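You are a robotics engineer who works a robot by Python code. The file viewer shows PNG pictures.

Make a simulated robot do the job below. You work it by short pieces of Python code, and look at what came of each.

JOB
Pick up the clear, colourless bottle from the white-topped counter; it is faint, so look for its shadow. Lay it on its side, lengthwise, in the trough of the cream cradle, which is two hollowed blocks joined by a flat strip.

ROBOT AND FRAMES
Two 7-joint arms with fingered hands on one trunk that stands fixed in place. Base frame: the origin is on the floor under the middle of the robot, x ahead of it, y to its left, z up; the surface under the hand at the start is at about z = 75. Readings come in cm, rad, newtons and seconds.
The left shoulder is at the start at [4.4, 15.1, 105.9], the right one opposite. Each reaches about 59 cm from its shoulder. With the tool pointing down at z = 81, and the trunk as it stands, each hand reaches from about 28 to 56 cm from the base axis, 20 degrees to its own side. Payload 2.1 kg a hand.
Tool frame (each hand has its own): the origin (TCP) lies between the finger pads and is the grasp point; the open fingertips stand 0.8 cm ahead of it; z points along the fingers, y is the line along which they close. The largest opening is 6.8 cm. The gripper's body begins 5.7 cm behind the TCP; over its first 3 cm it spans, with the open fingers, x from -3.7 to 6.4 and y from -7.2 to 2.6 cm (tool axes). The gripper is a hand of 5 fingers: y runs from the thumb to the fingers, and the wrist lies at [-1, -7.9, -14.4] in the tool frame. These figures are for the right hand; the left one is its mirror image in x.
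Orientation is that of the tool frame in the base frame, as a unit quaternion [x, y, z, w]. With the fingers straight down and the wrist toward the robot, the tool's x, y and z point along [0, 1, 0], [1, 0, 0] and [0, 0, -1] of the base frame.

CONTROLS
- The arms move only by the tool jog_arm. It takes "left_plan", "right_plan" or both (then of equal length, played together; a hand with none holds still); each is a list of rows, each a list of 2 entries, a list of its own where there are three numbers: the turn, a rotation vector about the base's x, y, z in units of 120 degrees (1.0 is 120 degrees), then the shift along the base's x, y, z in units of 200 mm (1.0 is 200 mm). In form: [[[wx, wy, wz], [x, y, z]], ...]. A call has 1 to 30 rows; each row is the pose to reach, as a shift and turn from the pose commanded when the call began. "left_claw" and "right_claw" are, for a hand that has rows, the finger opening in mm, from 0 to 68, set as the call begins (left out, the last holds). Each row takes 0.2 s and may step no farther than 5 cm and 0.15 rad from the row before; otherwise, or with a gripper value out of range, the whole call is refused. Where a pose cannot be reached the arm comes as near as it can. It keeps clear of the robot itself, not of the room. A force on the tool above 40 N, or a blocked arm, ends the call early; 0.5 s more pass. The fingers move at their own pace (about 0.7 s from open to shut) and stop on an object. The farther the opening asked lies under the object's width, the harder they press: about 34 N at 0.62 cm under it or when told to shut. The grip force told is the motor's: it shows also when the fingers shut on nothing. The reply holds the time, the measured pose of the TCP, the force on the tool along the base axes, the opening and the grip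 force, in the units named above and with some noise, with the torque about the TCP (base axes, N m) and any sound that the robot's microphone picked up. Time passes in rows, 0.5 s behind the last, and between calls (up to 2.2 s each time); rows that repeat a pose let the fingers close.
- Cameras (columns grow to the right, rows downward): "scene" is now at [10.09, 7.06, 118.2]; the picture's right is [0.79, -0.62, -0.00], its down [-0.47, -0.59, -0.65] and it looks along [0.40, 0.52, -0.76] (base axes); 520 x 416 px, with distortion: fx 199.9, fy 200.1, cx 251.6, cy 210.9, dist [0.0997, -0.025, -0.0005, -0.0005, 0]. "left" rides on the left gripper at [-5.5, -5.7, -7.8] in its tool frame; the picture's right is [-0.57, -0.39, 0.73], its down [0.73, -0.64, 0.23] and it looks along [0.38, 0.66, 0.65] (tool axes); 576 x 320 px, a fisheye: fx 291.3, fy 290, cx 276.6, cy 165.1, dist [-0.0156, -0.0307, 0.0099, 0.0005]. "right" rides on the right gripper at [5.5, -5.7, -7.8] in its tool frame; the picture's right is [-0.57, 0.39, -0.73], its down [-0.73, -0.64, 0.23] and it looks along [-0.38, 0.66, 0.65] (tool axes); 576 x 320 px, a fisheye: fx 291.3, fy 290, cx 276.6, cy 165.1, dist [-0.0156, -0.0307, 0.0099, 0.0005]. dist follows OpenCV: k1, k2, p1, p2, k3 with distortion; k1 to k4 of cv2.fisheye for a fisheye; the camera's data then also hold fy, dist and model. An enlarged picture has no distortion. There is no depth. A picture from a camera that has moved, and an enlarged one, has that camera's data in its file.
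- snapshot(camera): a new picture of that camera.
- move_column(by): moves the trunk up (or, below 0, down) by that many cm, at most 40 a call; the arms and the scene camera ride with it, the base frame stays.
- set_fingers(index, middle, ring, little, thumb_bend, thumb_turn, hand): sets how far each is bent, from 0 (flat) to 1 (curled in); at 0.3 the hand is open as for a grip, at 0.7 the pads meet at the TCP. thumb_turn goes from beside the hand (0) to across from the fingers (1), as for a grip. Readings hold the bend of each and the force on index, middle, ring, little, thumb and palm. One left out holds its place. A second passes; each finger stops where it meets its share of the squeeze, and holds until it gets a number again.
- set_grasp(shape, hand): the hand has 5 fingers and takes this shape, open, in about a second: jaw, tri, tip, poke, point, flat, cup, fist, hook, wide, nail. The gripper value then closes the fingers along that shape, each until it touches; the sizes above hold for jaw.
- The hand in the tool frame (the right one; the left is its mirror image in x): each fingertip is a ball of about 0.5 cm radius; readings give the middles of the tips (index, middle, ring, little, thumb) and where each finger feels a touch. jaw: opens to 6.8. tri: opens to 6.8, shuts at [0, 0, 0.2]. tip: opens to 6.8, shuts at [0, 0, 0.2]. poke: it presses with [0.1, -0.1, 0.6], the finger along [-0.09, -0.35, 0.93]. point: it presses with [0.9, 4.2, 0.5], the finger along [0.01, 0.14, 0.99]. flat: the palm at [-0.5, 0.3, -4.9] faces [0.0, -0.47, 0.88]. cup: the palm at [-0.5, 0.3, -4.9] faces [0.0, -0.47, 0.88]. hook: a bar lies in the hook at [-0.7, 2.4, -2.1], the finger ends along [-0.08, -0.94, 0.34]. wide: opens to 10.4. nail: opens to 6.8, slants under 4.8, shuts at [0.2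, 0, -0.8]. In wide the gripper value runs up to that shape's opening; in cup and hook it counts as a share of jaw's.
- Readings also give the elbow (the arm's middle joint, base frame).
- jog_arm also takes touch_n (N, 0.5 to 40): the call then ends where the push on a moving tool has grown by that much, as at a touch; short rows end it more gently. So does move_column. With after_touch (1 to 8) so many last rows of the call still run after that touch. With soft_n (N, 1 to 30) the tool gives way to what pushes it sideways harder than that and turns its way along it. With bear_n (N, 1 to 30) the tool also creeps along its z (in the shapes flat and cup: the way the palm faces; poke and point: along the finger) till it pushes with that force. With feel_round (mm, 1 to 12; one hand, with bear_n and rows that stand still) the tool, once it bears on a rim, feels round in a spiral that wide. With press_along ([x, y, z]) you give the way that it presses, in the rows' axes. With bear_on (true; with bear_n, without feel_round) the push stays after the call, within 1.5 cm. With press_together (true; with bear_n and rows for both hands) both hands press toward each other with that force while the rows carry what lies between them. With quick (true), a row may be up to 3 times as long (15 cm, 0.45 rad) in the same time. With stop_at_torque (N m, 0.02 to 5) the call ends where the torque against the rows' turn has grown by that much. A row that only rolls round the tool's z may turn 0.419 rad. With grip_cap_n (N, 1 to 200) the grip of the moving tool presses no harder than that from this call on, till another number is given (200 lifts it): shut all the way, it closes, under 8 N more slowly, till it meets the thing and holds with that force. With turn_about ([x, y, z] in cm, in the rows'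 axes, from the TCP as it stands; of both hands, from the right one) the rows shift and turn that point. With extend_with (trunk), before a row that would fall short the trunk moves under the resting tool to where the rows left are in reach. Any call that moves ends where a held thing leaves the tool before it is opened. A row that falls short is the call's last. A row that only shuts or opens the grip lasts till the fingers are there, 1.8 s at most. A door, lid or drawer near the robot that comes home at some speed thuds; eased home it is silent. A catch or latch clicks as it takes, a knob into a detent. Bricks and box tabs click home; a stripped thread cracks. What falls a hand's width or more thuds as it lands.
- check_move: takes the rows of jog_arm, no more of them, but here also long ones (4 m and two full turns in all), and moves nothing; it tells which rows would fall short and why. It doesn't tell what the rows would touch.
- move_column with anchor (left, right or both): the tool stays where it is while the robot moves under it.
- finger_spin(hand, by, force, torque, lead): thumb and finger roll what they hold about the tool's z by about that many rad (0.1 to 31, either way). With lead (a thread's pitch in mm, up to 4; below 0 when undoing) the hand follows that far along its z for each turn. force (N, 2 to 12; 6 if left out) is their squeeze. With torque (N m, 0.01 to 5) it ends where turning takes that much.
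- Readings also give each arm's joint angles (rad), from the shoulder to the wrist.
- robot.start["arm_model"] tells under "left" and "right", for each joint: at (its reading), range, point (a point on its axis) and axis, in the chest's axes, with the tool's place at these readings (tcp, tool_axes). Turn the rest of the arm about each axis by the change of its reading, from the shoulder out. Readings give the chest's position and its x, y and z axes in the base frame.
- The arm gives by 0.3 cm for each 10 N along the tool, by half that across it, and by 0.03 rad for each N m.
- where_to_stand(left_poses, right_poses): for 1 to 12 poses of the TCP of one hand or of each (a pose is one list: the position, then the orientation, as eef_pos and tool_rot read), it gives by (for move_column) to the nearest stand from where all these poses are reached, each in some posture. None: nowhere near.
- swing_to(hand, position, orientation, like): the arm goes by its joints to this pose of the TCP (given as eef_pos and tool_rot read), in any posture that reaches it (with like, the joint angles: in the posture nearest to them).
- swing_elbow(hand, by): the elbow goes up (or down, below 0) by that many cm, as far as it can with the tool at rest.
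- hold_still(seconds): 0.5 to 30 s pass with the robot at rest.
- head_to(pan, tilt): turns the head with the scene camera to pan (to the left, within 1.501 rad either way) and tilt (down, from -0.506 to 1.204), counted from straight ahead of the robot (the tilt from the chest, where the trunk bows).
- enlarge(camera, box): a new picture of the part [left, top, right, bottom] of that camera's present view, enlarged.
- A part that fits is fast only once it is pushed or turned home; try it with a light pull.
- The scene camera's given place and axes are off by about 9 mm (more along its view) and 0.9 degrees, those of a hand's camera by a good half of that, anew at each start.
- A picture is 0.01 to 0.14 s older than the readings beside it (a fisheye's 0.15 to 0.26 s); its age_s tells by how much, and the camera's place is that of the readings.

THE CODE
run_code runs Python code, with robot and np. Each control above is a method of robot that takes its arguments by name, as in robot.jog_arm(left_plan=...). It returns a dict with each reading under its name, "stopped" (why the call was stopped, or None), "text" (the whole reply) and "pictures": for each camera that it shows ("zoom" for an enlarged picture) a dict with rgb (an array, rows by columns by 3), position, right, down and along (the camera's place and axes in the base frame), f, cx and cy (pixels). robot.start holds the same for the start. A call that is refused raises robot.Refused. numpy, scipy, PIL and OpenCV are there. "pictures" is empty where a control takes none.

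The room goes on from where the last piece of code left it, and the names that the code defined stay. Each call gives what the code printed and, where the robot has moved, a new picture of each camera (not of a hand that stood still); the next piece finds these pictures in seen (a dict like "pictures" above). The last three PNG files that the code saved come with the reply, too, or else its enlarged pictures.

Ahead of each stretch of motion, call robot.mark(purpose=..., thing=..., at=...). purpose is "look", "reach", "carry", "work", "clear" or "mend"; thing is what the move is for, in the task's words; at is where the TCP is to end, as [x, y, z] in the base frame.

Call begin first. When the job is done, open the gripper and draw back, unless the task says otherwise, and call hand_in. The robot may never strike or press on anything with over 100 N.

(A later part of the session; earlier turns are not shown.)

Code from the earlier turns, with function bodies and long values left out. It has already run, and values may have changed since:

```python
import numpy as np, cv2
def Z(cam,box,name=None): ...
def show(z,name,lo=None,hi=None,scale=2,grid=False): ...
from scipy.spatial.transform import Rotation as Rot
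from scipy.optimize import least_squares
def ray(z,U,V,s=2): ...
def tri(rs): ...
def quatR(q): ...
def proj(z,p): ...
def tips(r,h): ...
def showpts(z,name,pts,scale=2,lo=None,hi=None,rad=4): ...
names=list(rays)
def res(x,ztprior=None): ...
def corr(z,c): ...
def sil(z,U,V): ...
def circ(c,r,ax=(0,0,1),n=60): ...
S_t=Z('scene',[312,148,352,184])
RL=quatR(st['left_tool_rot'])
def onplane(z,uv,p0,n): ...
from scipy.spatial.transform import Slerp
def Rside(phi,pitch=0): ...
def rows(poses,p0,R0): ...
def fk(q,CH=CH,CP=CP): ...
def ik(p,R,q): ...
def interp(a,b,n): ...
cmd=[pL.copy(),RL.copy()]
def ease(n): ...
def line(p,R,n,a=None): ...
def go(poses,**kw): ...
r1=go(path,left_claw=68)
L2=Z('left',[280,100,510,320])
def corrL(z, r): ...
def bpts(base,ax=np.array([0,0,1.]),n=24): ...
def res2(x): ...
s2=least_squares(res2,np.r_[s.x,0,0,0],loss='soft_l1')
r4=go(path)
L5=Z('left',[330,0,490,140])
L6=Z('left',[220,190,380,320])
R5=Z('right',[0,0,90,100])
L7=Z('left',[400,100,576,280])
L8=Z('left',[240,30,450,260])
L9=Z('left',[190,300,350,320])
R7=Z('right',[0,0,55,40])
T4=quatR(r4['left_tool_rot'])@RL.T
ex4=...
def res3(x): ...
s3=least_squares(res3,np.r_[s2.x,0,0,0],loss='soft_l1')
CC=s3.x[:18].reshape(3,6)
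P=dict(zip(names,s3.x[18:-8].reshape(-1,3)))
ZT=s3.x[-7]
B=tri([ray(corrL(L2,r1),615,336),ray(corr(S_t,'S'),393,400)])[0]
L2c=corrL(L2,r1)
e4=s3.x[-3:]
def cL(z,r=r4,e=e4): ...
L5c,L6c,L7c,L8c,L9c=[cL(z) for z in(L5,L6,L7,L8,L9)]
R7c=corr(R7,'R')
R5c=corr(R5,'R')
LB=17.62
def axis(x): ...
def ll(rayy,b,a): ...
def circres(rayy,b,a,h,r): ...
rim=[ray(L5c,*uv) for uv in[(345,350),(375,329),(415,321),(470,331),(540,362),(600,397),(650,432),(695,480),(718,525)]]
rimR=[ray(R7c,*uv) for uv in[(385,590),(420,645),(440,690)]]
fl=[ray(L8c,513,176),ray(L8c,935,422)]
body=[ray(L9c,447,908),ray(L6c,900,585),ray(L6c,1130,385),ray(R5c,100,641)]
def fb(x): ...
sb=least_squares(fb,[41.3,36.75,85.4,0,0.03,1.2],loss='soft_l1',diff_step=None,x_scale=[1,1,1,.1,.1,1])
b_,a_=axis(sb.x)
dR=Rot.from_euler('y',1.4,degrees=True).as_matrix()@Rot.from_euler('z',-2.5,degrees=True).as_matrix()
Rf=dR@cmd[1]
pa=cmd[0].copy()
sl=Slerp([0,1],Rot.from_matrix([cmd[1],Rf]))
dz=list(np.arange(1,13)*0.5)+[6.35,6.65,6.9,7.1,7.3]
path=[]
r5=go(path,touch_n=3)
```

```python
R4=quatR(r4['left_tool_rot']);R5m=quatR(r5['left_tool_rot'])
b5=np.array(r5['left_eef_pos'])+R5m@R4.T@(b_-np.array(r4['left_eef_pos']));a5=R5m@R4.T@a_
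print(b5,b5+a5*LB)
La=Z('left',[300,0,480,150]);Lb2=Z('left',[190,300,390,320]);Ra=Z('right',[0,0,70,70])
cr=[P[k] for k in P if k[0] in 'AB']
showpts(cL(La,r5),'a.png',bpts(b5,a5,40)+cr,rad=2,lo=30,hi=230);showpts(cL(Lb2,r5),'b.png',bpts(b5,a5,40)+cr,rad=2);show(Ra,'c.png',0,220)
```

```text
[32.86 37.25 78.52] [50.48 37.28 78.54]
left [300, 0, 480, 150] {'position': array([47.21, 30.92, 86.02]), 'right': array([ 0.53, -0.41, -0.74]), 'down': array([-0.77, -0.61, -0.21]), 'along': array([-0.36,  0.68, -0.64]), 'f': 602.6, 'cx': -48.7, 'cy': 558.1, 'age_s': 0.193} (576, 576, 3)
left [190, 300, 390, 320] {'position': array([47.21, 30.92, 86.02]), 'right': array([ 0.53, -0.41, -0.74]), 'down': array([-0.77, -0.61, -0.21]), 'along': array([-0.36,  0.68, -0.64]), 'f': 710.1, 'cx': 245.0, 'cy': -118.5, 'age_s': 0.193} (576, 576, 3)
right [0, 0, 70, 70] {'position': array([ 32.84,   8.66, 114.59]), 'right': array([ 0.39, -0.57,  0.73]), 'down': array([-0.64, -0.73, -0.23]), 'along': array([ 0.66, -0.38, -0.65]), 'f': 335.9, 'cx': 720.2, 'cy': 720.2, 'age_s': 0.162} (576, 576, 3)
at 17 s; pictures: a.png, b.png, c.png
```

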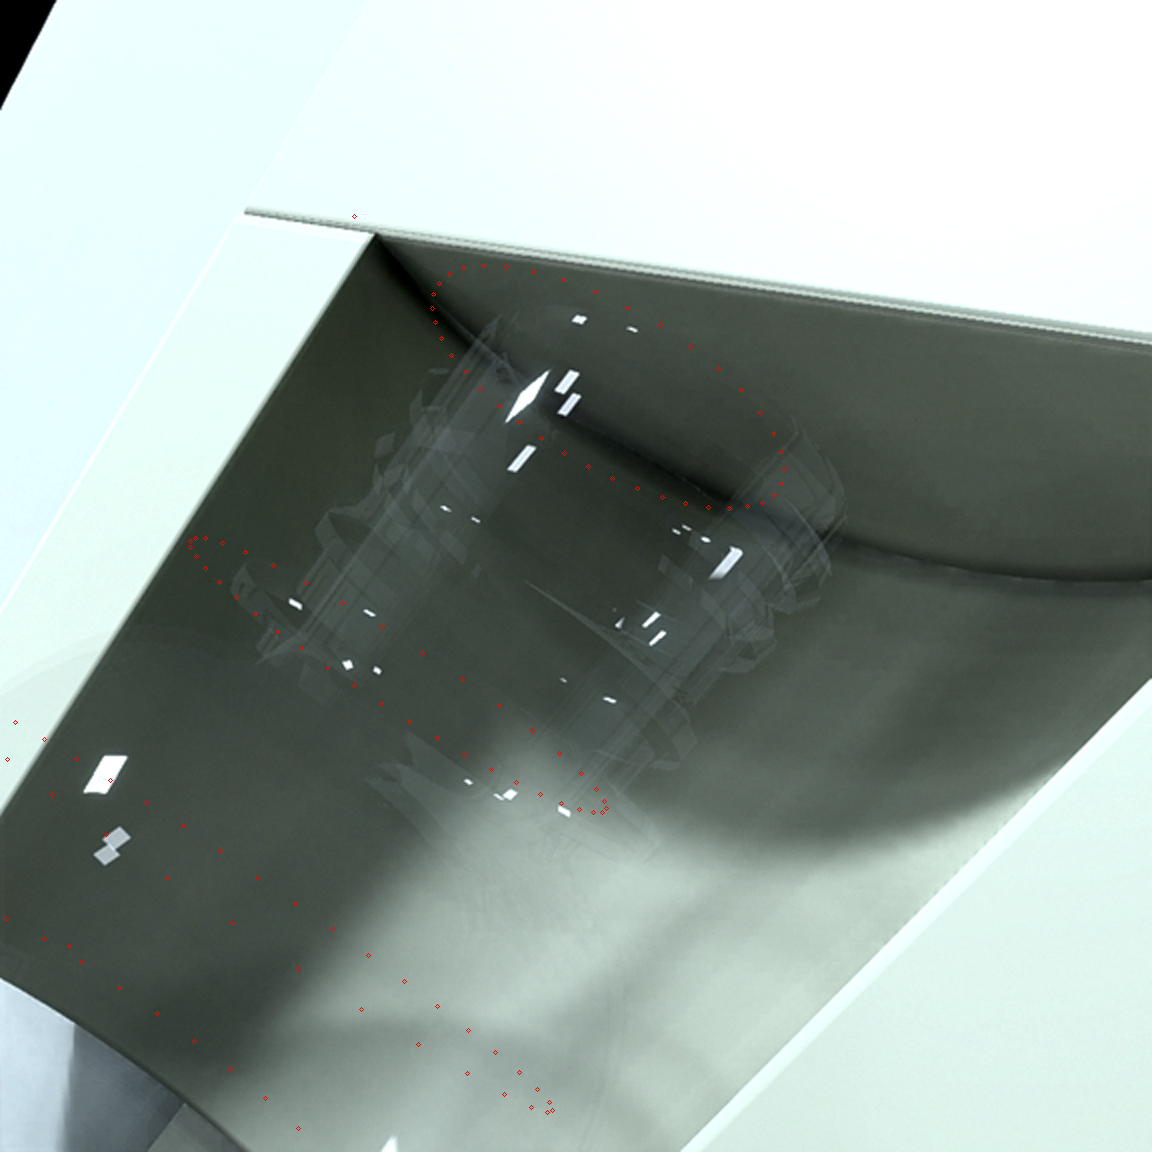

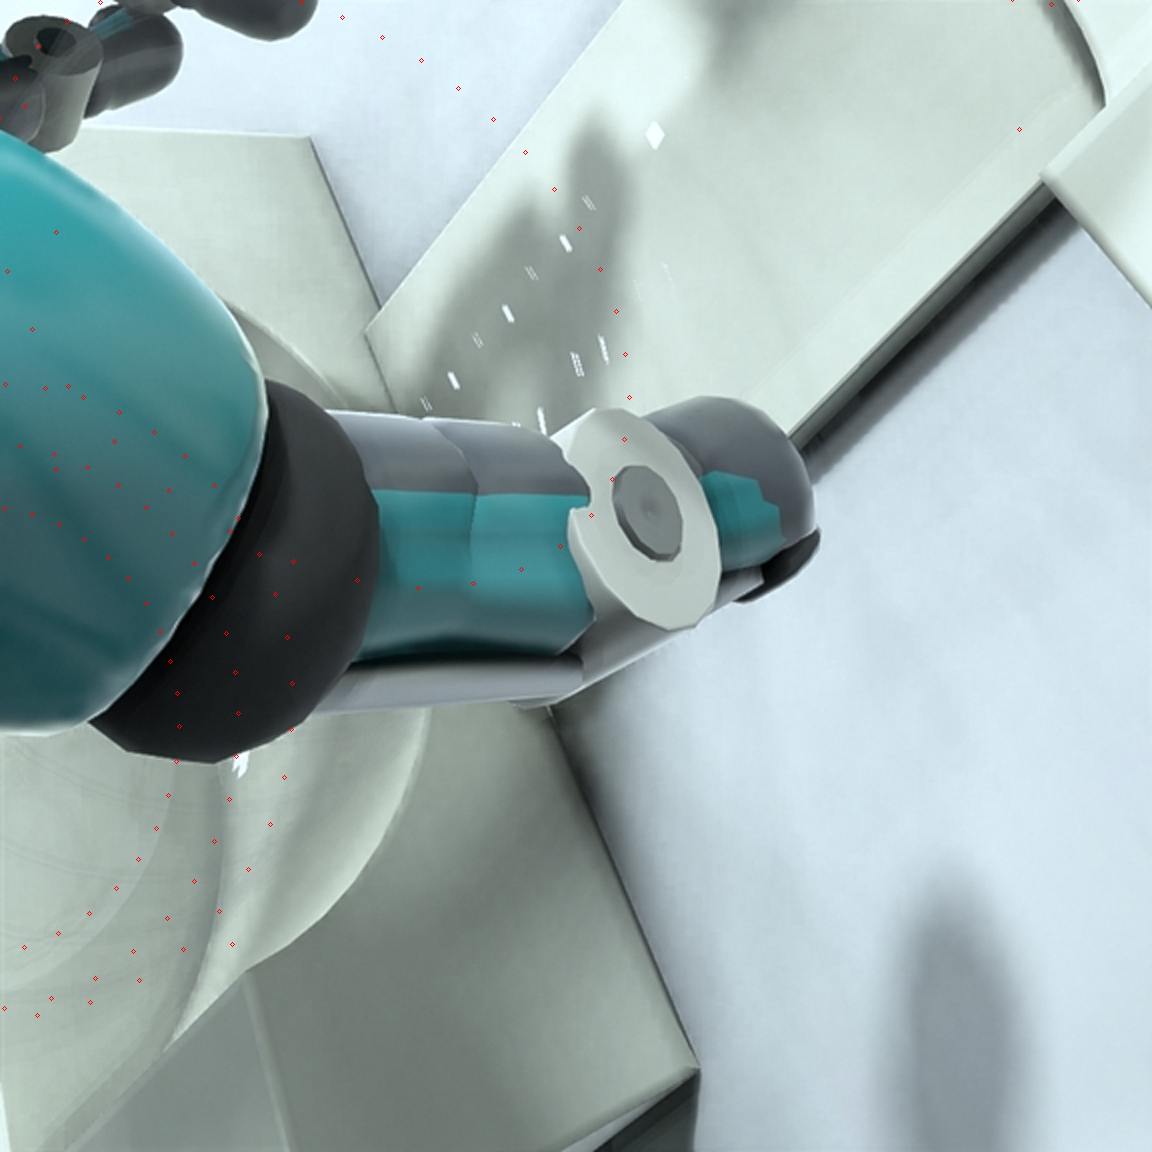

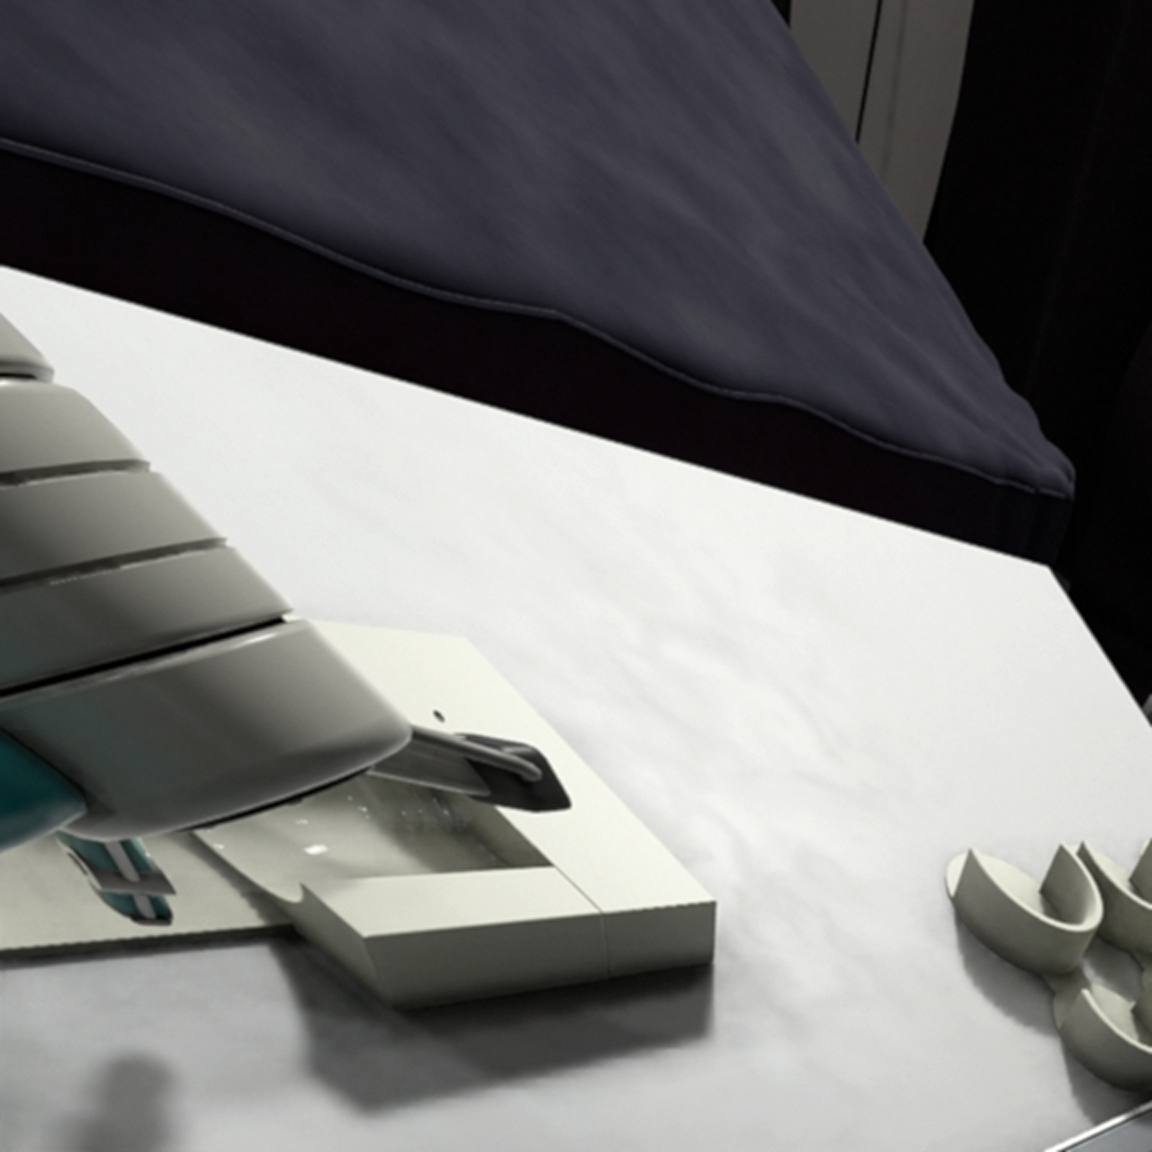

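```python
pa=cmd[0].copy();Ra_=cmd[1].copy();E=np.array([38.0,37.5,94.0])
ctrl=[pa,pa+[0,0,7],E+[3,0,-3],E]
path=[(pa,Ra_)]*3+[((1-t)**3*ctrl[0]+3*(1-t)**2*t*ctrl[1]+3*(1-t)*t*t*ctrl[2]+t**3*ctrl[3],Ra_) for t in ease(11)]
c=robot.check_move(left_plan=rows(path,*cmd))['text'];print(c)
assert 'every row' in c
robot.mark(purpose='clear',thing='clear bottle',at=E.tolist())
r6=go(path,left_claw=68)
```

```text
every row is in reach
left fingertips at the last pose, as now bent (base frame): [[38.6, 40.2, 93.8], [37.4, 40.2, 93.9], [36.3, 40.4, 94.1], [35.3, 40.3, 95.0], [37.8, 34.5, 93.9]]
t: 24.7
left_eef_pos: [37.93, 37.48, 94.05]
left_tool_rot: [0.021, 1.0, -0.001, -0.013]
left_force: [0.4, 0.0, -0.1]
left_moment: [0.0, -0.01, -0.03]
left_grip_width: 6.32
left_gripper_force: 0.1
left_shape: jaw
left_bend: [0.32, 0.3, 0.3, 0.31, 0.34, 0.98]
left_finger forces: [0.1, 0.0, 0.1, 0.1, 0.0, 0.0]
left_fingertips: [[-0.49, 3.78, 0.2], [0.67, 3.9, 0.3], [1.7, 3.94, 0.07], [2.79, 3.7, -1.26], [0.04, -3.93, 0.13]]
left_joint angles: [1.03, 0.396, 0.182, 1.417, -0.559, -2.026, 0.761]
left_elbow: [21.69, 24.14, 95.66]
left joints allow a turn about the tool's z of: [2.443, -0.873]
trunk travel left (down, up): [-30.0, 60.4]
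chest position: [2.95, 0.14, 106.01]
chest axes: [[0.9936, -0.0001, -0.1131], [0.0, 1.0, -0.0013], [0.1131, 0.0013, 0.9936]]
head pan, tilt: [0.906, 0.853]
at 25 s; pictures: scene, left
```

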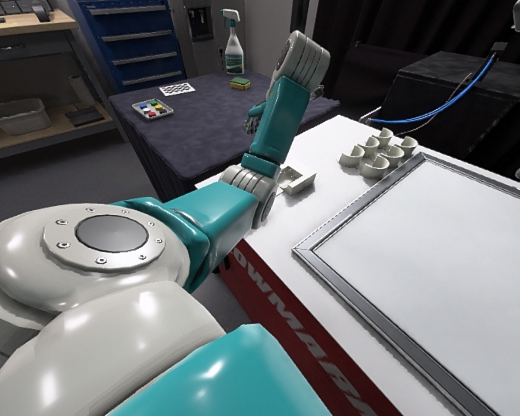

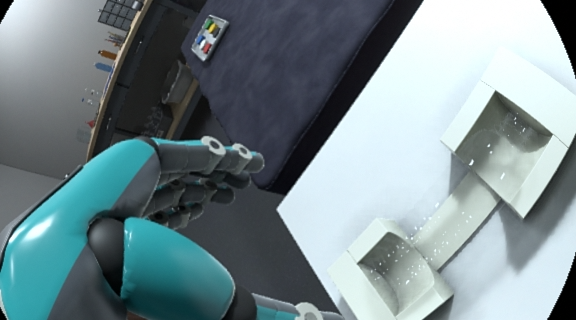

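```python
Lf=Z('left',[340,90,540,310]);Rf_=Z('right',[0,0,70,70])
bf=np.array([32.85,37.1,78.33]);af=np.array([1.,0,0])
showpts(cL(Lf,r6),'a.png',bpts(bf,af,30)+cr,rad=2,lo=40,hi=255);show(Lf,'b.png',40,255);showpts(corr(Rf_,'R'),'c.png',cr,rad=3,lo=0,hi=230)
```

```text
left [340, 90, 540, 310] {'position': array([ 43.45,  31.44, 101.8 ]), 'right': array([ 0.53, -0.41, -0.74]), 'down': array([-0.77, -0.61, -0.21]), 'along': array([-0.36,  0.68, -0.64]), 'f': 407.0, 'cx': -90.7, 'cy': 186.0, 'age_s': 0.184} (576, 576, 3)
right [0, 0, 70, 70] {'position': array([ 32.85,   8.64, 114.6 ]), 'right': array([ 0.39, -0.57,  0.73]), 'down': array([-0.64, -0.73, -0.23]), 'along': array([ 0.66, -0.38, -0.65]), 'f': 335.9, 'cx': 720.2, 'cy': 720.2, 'age_s': 0.186} (576, 576, 3)
at 25 s; pictures: a.png, b.png, c.png
```

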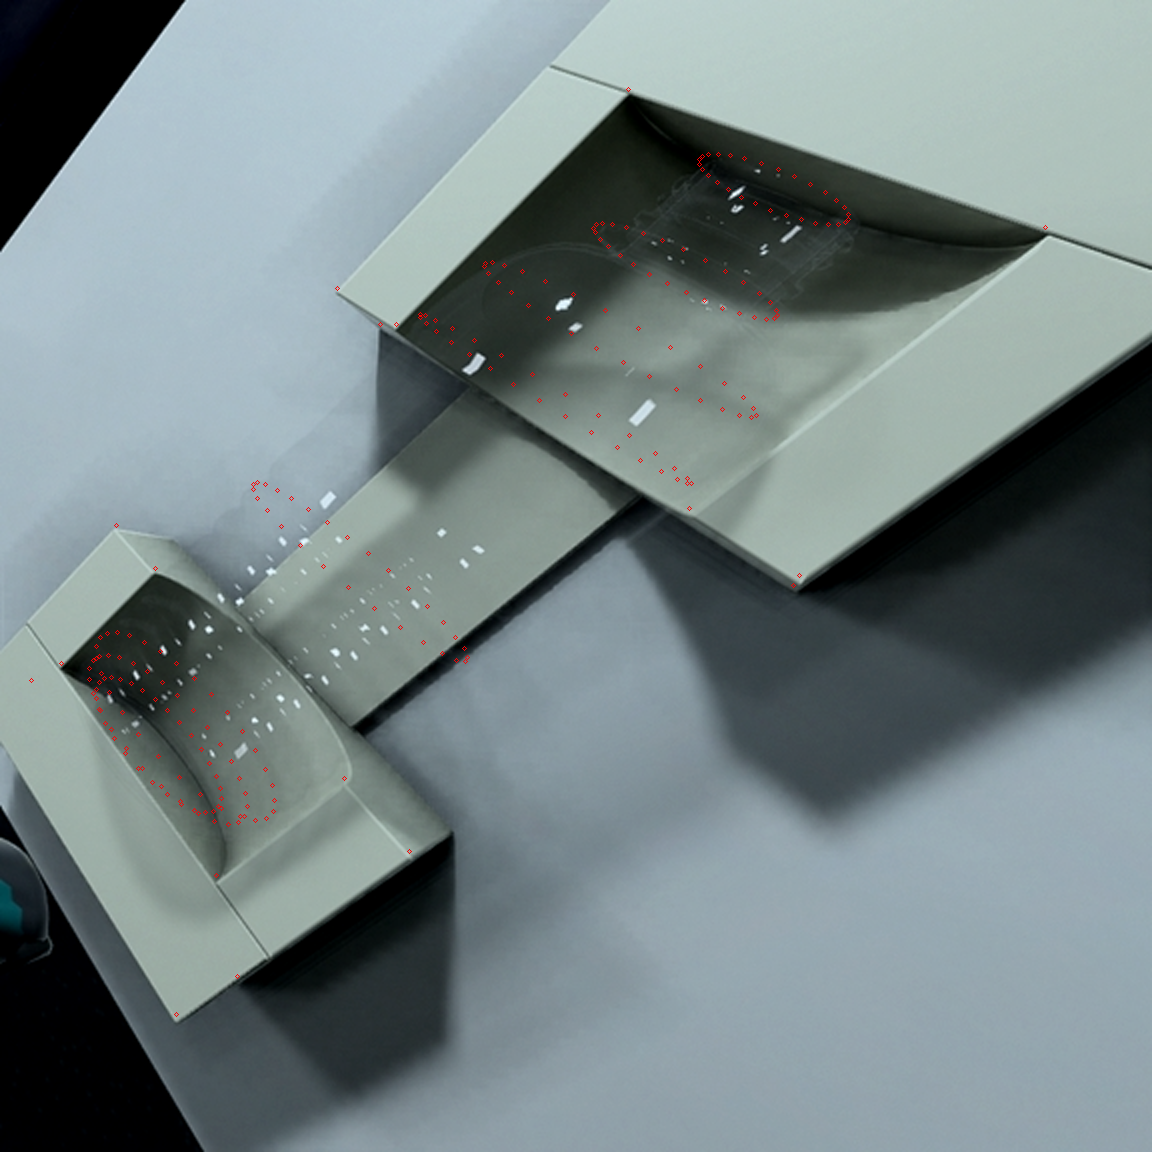

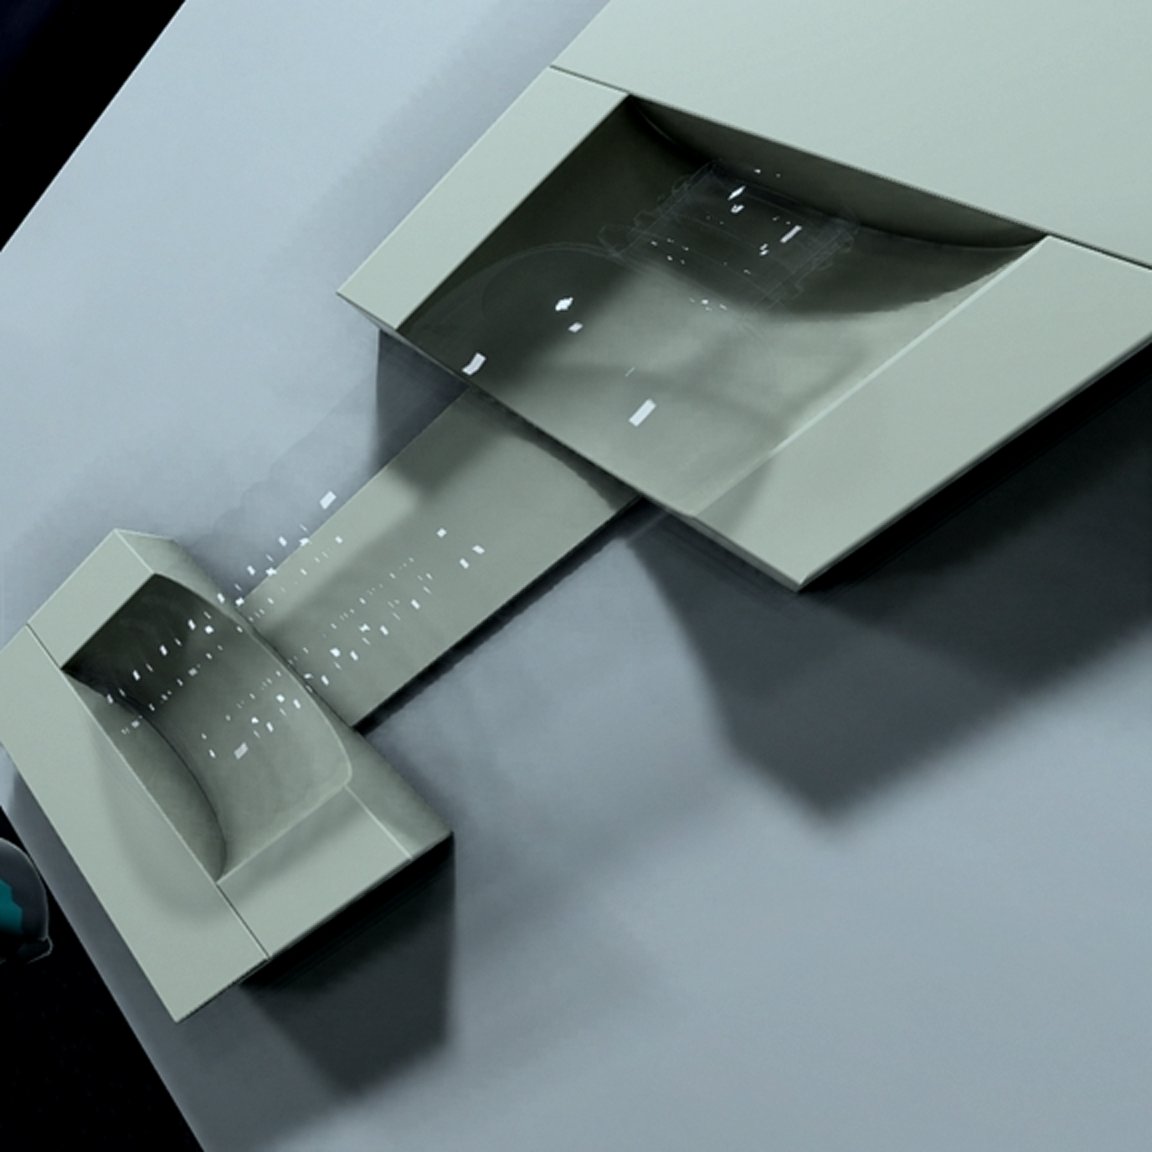

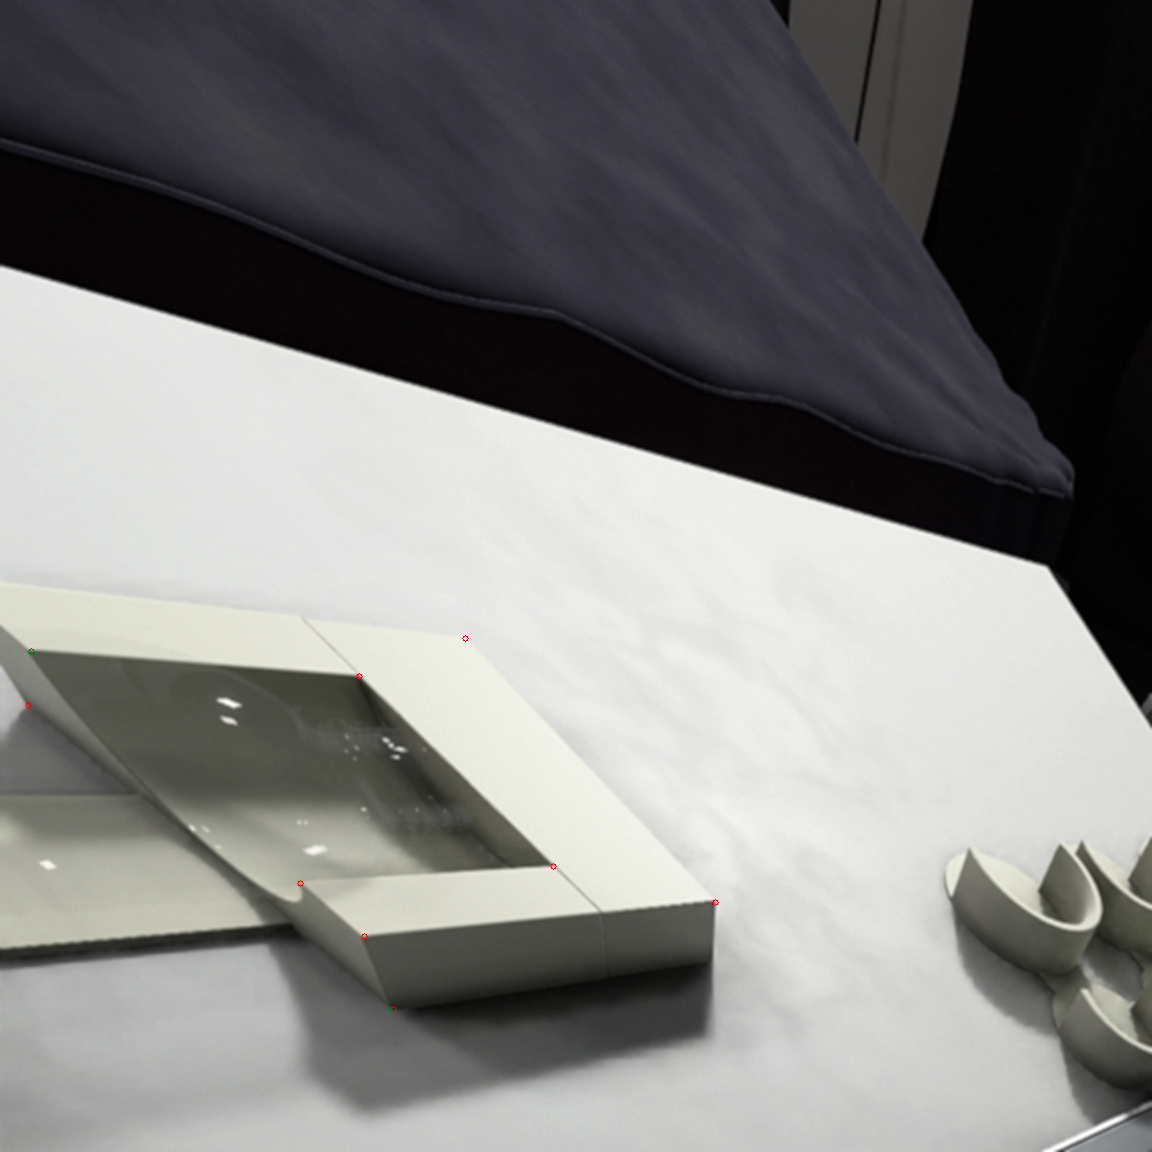

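Request:
hand_in()

```text
Handed in.
```

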